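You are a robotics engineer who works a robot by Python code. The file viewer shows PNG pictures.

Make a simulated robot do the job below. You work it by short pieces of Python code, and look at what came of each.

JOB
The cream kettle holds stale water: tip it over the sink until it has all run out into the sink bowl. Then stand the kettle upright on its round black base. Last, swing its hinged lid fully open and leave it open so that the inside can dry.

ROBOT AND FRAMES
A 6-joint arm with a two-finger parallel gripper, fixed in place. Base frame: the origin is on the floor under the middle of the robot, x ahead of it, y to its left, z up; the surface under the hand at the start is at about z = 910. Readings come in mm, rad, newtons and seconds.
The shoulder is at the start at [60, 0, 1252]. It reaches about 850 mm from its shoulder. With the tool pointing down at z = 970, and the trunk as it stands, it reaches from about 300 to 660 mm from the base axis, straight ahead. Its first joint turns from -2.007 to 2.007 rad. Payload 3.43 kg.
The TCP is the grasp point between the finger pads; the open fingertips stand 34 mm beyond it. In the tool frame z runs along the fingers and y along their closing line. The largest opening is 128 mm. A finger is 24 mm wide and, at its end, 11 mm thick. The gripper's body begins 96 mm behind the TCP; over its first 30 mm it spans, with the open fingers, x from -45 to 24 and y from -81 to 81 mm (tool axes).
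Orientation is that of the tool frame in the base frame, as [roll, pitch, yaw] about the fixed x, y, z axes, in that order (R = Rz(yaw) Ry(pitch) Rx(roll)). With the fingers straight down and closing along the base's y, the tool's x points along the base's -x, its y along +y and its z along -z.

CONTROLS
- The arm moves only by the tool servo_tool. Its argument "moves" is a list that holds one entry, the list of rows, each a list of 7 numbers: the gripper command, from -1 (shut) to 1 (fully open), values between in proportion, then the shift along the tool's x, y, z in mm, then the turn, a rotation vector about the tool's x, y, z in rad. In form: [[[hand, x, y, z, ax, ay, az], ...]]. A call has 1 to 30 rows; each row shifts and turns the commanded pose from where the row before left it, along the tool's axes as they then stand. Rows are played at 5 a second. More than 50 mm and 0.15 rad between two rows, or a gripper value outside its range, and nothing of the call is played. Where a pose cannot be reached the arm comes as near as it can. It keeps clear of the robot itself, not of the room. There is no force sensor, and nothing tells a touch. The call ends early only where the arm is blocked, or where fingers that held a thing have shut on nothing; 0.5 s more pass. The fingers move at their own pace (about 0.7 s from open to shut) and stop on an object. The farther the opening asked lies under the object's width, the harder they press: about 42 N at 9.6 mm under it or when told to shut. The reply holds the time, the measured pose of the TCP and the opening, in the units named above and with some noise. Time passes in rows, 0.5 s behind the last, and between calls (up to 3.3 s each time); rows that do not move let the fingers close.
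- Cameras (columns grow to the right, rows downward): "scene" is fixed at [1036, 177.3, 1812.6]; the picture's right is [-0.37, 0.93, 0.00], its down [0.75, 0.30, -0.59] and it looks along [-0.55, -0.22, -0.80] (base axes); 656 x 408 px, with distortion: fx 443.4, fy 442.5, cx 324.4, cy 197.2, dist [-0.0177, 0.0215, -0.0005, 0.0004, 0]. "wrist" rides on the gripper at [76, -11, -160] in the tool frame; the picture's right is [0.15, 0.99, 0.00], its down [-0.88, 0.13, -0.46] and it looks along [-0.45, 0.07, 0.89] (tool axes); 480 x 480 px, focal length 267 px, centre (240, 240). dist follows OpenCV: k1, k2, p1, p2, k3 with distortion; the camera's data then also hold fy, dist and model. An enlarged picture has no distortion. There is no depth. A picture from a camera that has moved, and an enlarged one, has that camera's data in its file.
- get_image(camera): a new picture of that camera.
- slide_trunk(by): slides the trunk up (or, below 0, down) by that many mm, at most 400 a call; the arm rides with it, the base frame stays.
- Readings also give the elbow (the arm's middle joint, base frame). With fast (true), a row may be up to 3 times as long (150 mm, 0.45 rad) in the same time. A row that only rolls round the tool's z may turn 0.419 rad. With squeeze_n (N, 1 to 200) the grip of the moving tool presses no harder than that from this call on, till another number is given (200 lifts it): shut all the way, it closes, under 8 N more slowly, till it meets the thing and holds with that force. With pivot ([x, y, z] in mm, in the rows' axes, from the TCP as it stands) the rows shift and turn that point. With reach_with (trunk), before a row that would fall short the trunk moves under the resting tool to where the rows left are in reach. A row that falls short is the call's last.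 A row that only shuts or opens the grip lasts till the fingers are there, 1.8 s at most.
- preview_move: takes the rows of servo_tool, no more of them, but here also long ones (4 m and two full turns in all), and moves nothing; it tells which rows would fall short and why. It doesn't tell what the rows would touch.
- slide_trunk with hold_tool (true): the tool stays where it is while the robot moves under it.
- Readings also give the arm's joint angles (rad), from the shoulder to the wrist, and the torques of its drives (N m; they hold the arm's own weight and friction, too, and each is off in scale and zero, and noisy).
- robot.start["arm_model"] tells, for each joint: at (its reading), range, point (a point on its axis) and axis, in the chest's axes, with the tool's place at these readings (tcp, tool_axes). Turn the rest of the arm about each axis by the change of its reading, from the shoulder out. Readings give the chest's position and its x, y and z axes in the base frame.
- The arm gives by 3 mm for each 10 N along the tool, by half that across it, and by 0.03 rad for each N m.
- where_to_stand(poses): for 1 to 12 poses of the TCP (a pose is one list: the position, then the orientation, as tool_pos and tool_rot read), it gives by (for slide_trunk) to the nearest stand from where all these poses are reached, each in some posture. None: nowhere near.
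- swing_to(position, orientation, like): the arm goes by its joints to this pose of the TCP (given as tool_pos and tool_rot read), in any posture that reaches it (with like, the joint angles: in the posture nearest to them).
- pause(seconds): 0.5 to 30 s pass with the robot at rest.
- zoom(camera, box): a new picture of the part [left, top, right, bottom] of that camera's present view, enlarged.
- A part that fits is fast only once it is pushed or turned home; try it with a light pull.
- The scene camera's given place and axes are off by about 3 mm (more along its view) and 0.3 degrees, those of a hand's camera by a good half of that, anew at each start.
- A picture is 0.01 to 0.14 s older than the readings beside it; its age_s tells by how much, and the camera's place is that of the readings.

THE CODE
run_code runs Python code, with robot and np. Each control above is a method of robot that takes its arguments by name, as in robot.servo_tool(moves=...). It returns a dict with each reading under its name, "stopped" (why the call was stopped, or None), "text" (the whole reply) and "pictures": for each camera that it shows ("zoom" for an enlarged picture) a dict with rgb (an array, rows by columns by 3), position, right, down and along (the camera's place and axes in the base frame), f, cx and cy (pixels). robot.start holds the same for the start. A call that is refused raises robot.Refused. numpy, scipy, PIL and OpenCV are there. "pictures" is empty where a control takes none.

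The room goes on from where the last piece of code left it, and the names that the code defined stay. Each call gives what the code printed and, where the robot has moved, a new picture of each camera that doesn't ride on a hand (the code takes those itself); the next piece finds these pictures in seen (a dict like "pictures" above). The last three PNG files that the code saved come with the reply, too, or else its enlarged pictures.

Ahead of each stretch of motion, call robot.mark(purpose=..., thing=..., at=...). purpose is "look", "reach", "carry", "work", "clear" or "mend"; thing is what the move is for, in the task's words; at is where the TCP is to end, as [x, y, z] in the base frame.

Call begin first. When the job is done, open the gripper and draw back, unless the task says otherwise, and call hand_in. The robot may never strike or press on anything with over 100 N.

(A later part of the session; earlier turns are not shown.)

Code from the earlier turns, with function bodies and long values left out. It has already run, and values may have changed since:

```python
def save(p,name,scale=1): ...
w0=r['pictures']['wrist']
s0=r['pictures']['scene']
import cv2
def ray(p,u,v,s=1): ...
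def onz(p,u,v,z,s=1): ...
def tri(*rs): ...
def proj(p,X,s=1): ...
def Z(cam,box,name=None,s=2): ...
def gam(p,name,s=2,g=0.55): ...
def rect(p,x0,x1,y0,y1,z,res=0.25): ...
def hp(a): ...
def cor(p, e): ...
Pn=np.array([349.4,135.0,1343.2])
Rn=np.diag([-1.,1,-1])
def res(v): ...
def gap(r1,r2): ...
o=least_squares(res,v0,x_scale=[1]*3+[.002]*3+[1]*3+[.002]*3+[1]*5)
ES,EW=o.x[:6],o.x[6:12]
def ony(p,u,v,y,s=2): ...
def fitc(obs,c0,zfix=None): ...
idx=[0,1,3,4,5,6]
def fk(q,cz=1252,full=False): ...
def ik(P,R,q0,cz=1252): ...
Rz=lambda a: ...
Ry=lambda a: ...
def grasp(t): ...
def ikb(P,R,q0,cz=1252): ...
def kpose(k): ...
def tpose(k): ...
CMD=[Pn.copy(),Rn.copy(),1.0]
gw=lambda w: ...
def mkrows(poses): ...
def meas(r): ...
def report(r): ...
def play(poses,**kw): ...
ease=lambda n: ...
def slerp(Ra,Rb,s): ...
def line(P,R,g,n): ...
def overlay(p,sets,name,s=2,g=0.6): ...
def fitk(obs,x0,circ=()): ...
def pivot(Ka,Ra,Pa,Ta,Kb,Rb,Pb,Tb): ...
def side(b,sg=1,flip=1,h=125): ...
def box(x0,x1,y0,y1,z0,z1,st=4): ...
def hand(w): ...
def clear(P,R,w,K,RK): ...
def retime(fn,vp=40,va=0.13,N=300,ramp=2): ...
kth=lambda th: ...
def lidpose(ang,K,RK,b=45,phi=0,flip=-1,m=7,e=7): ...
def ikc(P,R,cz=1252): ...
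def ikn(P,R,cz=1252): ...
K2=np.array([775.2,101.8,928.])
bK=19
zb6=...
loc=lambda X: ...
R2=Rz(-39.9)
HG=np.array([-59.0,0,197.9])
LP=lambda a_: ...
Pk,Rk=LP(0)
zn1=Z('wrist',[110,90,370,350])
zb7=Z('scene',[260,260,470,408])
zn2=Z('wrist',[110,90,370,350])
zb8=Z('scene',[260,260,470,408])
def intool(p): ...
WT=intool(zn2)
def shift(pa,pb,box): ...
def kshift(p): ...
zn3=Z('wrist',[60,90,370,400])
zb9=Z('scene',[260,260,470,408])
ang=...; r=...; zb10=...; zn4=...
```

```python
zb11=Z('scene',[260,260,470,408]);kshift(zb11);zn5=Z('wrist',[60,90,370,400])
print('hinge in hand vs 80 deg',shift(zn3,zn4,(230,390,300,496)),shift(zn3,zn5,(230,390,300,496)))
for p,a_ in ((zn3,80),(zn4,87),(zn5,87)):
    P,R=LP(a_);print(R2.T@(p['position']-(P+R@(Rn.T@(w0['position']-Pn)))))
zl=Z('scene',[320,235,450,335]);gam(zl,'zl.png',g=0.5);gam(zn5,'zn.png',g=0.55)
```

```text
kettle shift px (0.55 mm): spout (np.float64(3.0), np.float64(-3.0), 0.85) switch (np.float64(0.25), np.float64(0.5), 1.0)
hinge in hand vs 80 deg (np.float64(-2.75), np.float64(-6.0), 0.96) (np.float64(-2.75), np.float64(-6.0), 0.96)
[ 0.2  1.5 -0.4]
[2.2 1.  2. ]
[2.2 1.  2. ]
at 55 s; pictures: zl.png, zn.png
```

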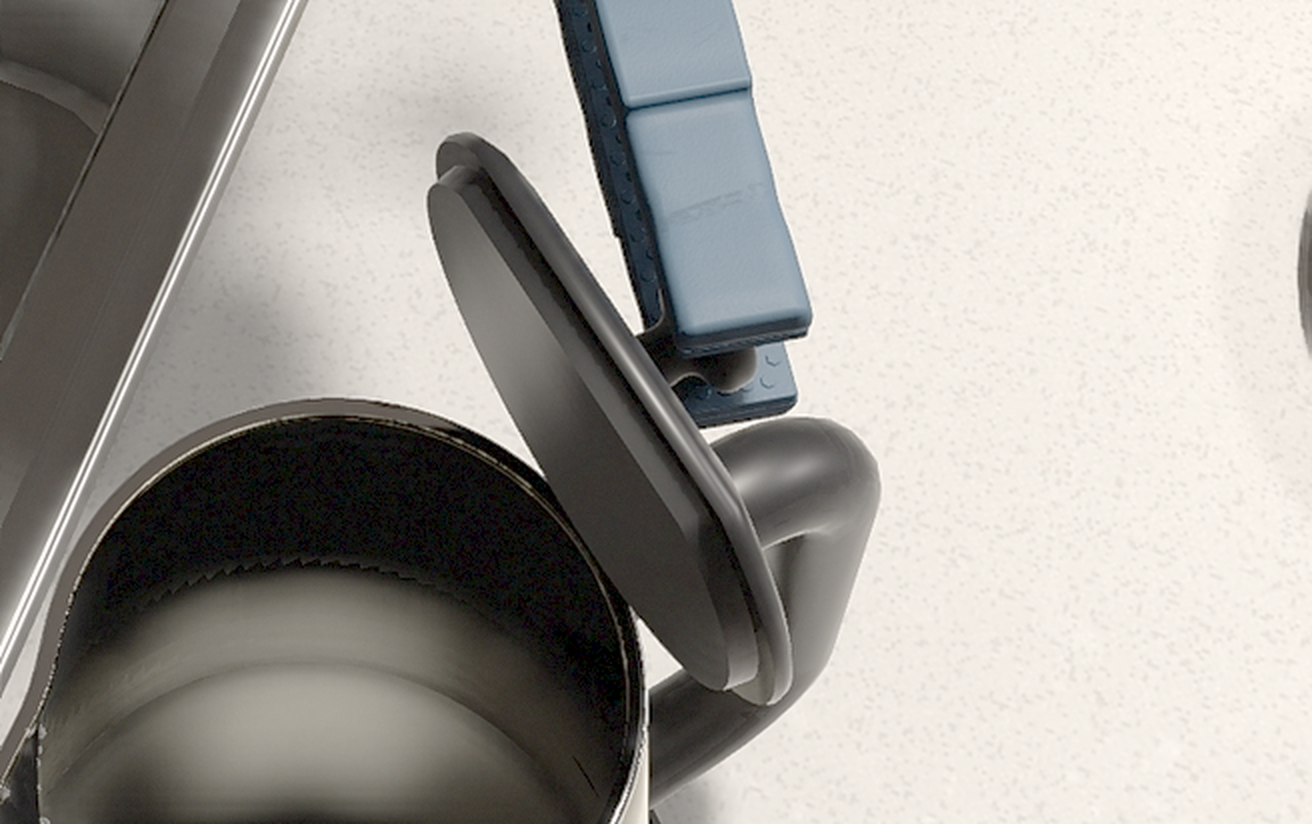

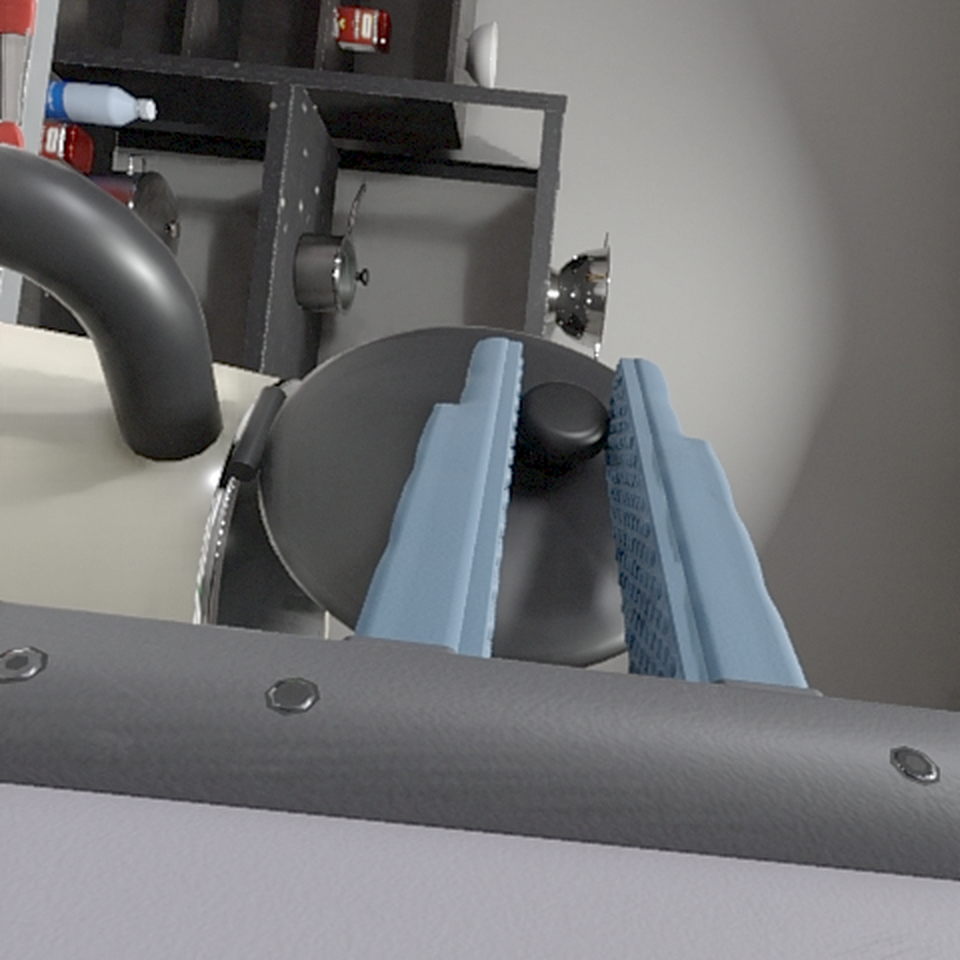

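```python
r=robot.pause(seconds=0.5);report(r)
zb11=Z('scene',[260,260,470,408]);kshift(zb11);zn5=Z('wrist',[60,90,370,400])
print('hinge in hand vs 80 deg',shift(zn3,zn5,(230,390,300,496)))
zl=Z('scene',[320,235,450,335])
al=np.radians(np.linspace(43,317,60));LIDP=np.vstack([np.c_[58.4*np.cos(al),58.4*np.sin(al),0*al+197.5],np.c_[np.full(20,43),np.linspace(-39.5,39.5,20),np.full(20,197.5)]])
HGs=np.array([-61.0,0,198.3]);K2s=np.array([775.4,102.2,928.])
lidw=lambda a_,tip=0:((((LIDP-HGs)@Ry(-a_).T+HGs)-[-72,0,0])@Ry(-tip).T+[-72,0,0])@R2.T+K2s
overlay(cor(zl,ES),[(lidw(80,.43),(255,0,0)),(lidw(85,.43),(0,255,0)),(lidw(90,.43),(0,128,255))],'o.png',g=0.5)
```

```text
t 55.7 stopped None P [ 695.8  141.3 1202.6] dP [ 1.9 -1.9  1.9] dR deg [ 0.5 -0.1 -0.3] w 22.9 q [ -1.7  43.5   0.  104.3 146.4  61.5 -69.7] tau [-0.26, -15.39, 0.36, -4.67, -0.26, 0.51, -0.1]
kettle shift px (0.55 mm): spout (np.float64(3.75), np.float64(-4.0), 0.83) switch (np.float64(0.5), np.float64(0.25), 0.99)
hinge in hand vs 80 deg (np.float64(-2.75), np.float64(-6.25), 0.96)
at 56 s; pictures: scene, o.png
```

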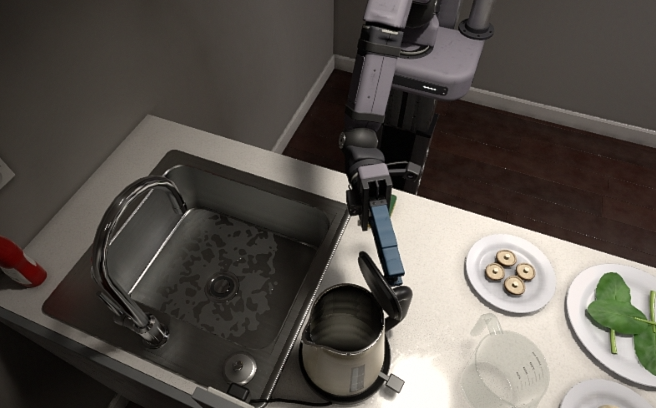

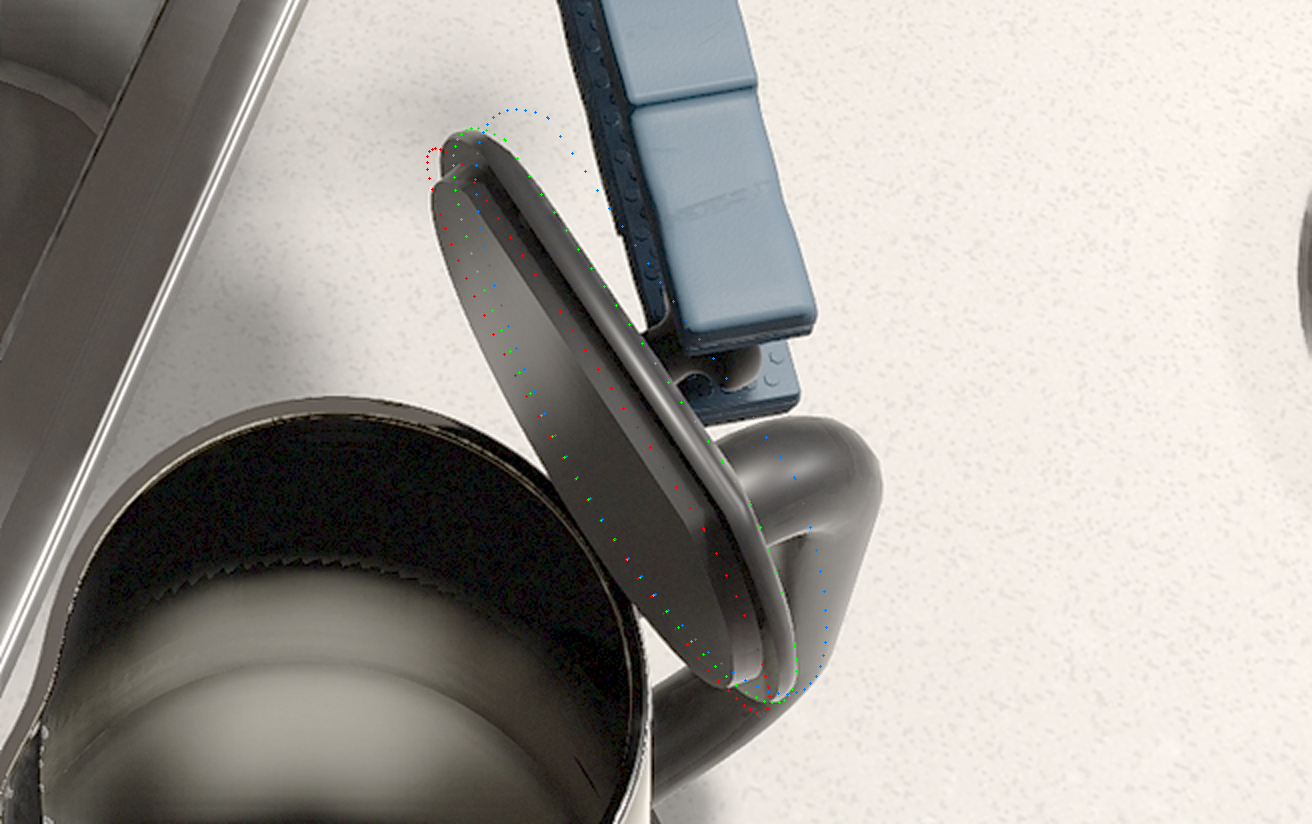

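```python
P85,R85=LP(85)
robot.mark(purpose='clear',thing='hinged lid',at=(P85-110*R85[:,2]).tolist())
r=play([(P85,R85,-1),(P85,R85,-1),(P85,R85,gw(40))])
zb12=Z('scene',[260,260,470,408]);kshift(zb12)
zl2=Z('scene',[320,235,450,335])
overlay(cor(zl2,ES),[(lidw(80),(255,0,0)),(lidw(85),(0,255,0)),(lidw(90),(0,128,255))],'o.png',g=0.5)
zn6=Z('wrist',[60,90,370,400]);gam(zn6,'zn.png',g=0.55)
```

```text
t 56.9 stopped None P [ 697.3  141.2 1200.6] dP [ 1.4 -0.3 -1.1] dR deg [ 0.1 -0.  -0.1] w 40.1 q [ -1.5  43.4   0.  103.9 145.4  60.5 -67.3] tau [0.33, -18.23, 0.48, -7.25, 0.41, 1.16, 0.06]
kettle shift px (0.55 mm): spout (np.float64(0.25), np.float64(-0.5), 0.85) switch (np.float64(0.0), np.float64(0.75), 1.0)
at 57 s; pictures: scene, o.png, zn.png
```

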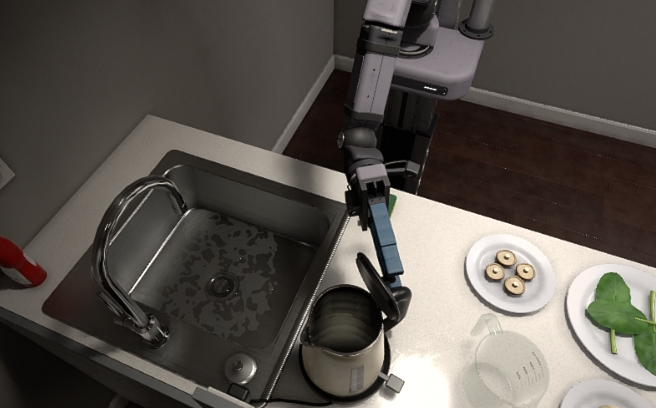

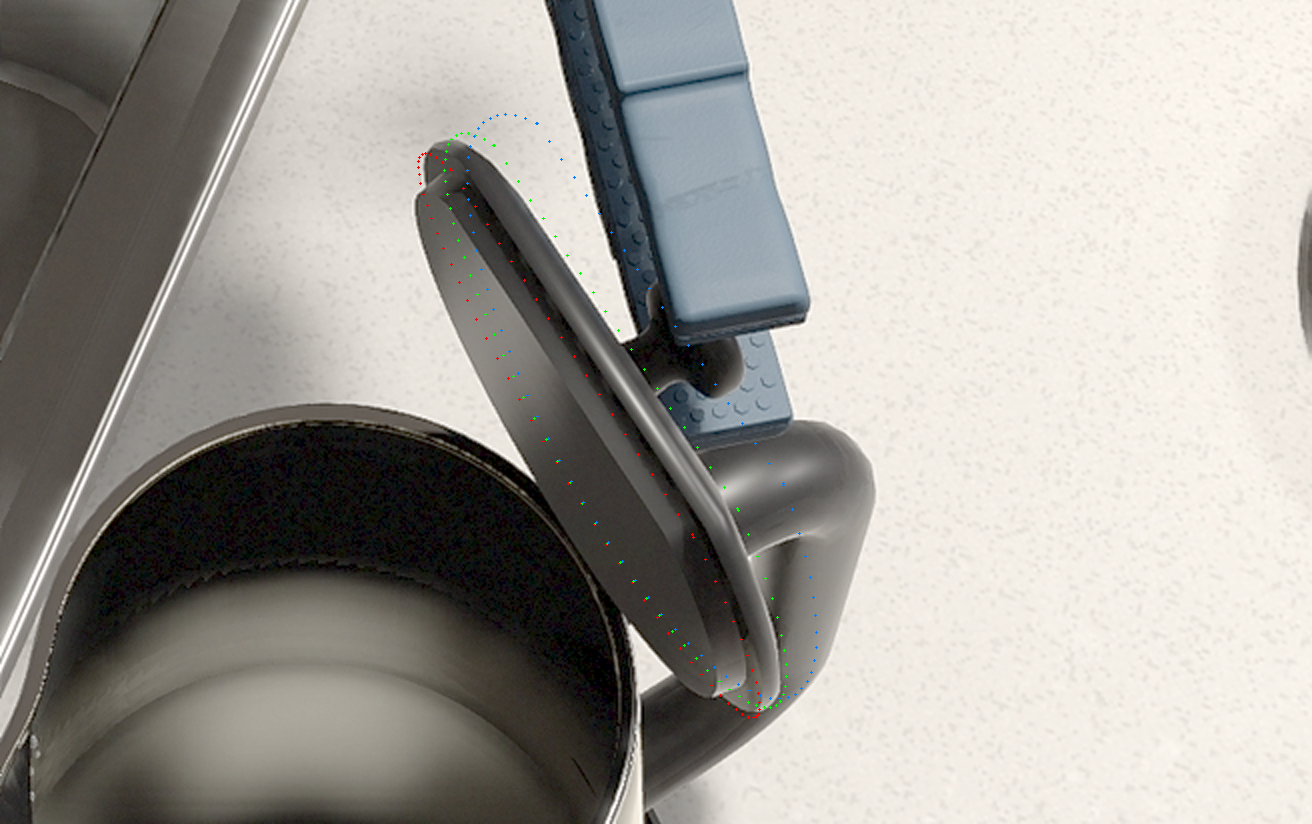

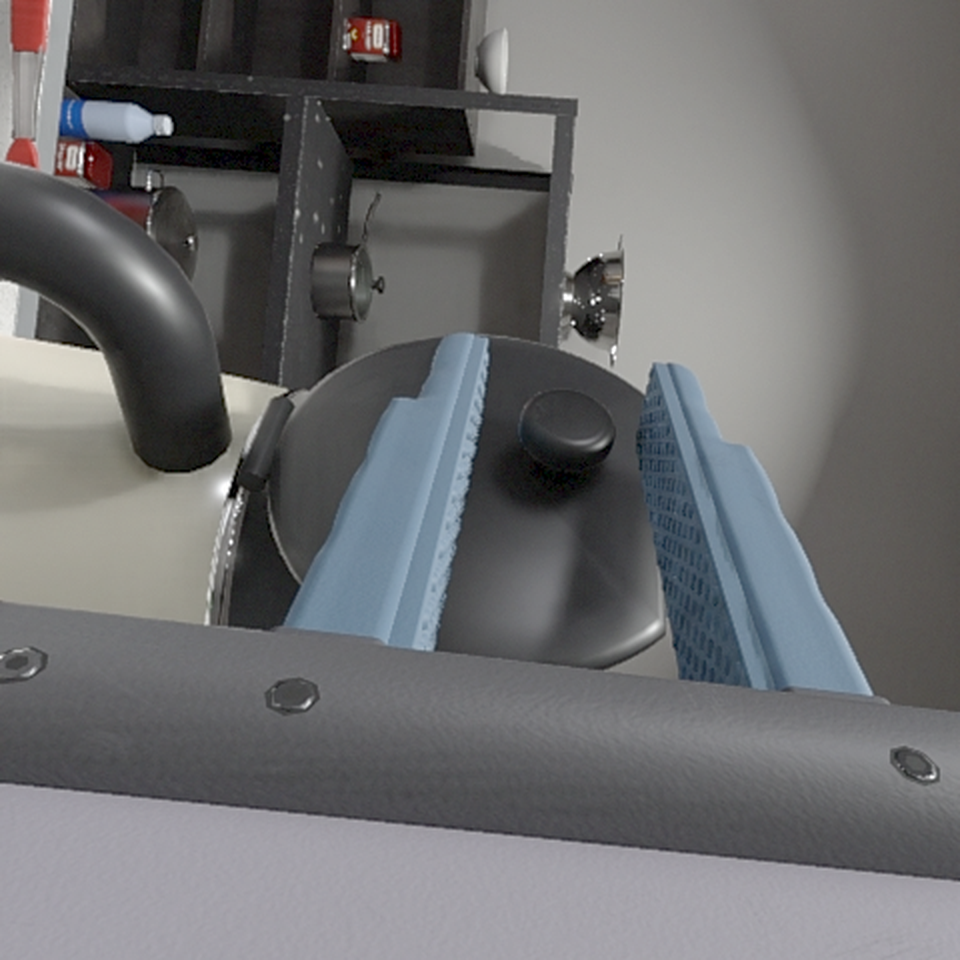

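```python
r=robot.pause(seconds=2)
zl3=Z('scene',[320,235,450,335]);s=shift(zl2,zl3,(404,130,520,300));print(s)
if np.hypot(*s[:2])<1.1:
    Pe=CMD[0]-115*CMD[1][:,2]-12*R2[:,0]+[0,0,30]
    ps=line(Pe,CMD[1],1.0,6);ps=[(p,r_,g) for (p,r_,_),g in zip(ps,[gw(40),gw(44),gw(65),gw(95),1,1])]
    print([clear(p,r_,(g+1)*64,K2,R2).min() for p,r_,g in ps],np.degrees(ikb(Pe,CMD[1],np.array(r['joint angles'])[idx])[0]))
    pv=robot.preview_move(moves=[mkrows(ps)])['text'];print(pv)
    if 'every row' in pv:
        robot.mark(purpose='clear',thing='hinged lid',at=Pe.tolist())
        r=play(ps,squeeze_n=200)
        r=robot.pause(seconds=2)
        zl4=Z('scene',[320,235,450,335]);print(shift(zl2,zl4,(404,130,520,300)))
        zb13=Z('scene',[260,260,470,408]);kshift(zb13)
        ze=Z('scene',[230,230,500,408]);gam(ze,'zb1.png',g=0.6)
        w9=robot.get_image(camera='wrist')['pictures']['wrist'];gam(w9,'w6.png',g=0.7)
        s9=robot.get_image(camera='scene')['pictures']['scene'];save({'rgb':np.vstack([s0['rgb'],s9['rgb']])},'cmp.png',1.5)
```

```text
(np.float64(0.0), np.float64(0.0), 1.0)
[np.float64(39.0), np.float64(47.0), np.float64(59.0), np.float64(77.0), np.float64(93.0), np.float64(100.0)] [  7.3  25.7 130.1 138.5  69.8 -69.6]
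every row is in reach
t 60.4 stopped None P [ 589.1   88.  1237.1] dP [ 0.8 -1.7  2.2] dR deg [0.1 0.  0.2] w 127.8 q [  7.5  25.9   0.  129.6 138.1  69.6 -69.1] tau [0.39, -13.4, 0.54, -5.58, 0.32, 1.2, 0.08]
(np.float64(0.0), np.float64(0.0), 0.98)
kettle shift px (0.55 mm): spout (np.float64(0.25), np.float64(-0.5), 0.84) switch (np.float64(0.0), np.float64(0.75), 1.0)
at 62 s; pictures: scene, zb1.png, w6.png, cmp.png
```

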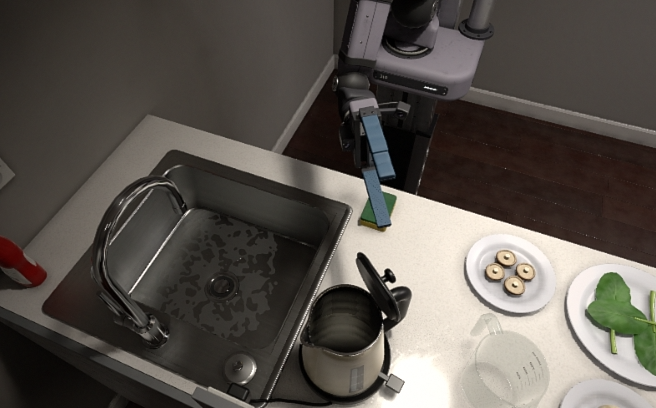

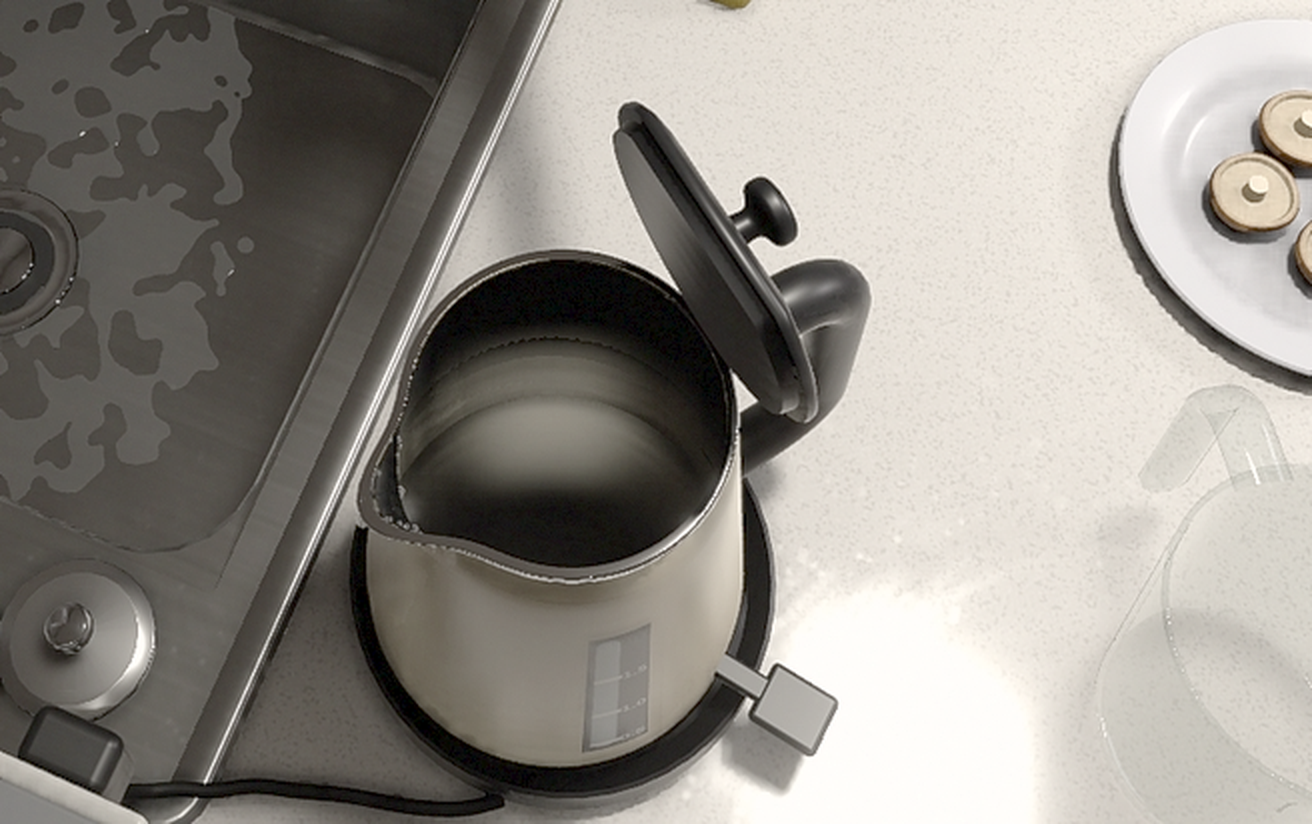

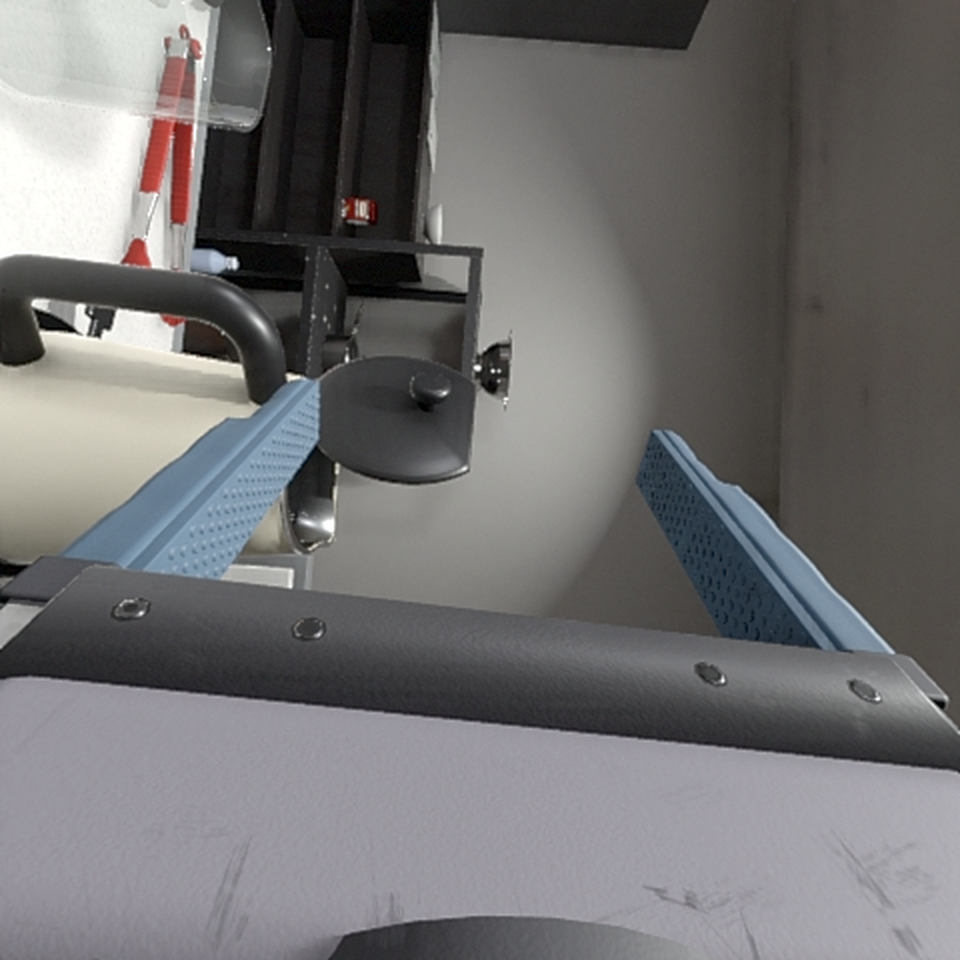

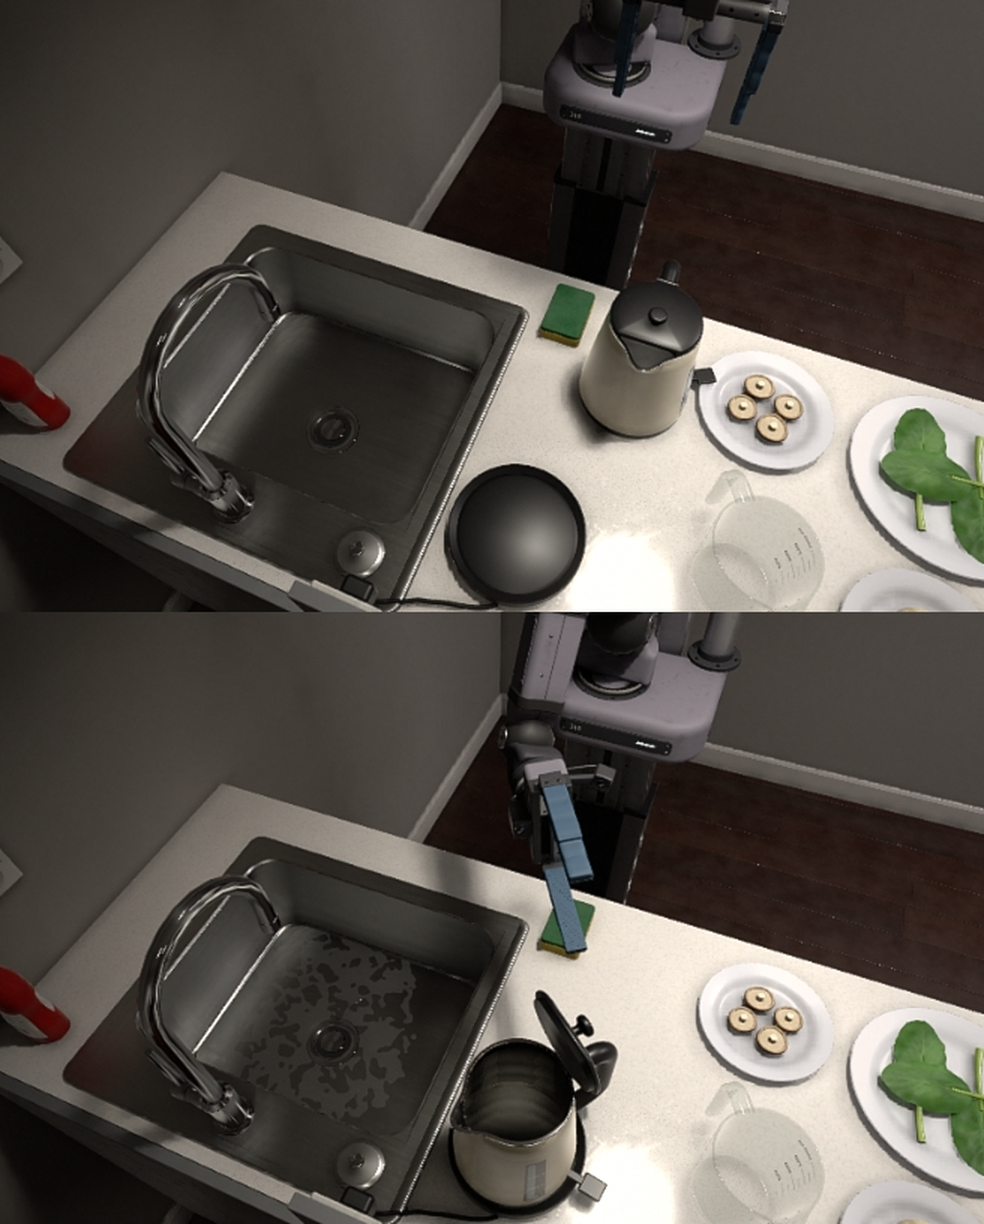

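Request:
hand_in()

```text
Handed in.
```

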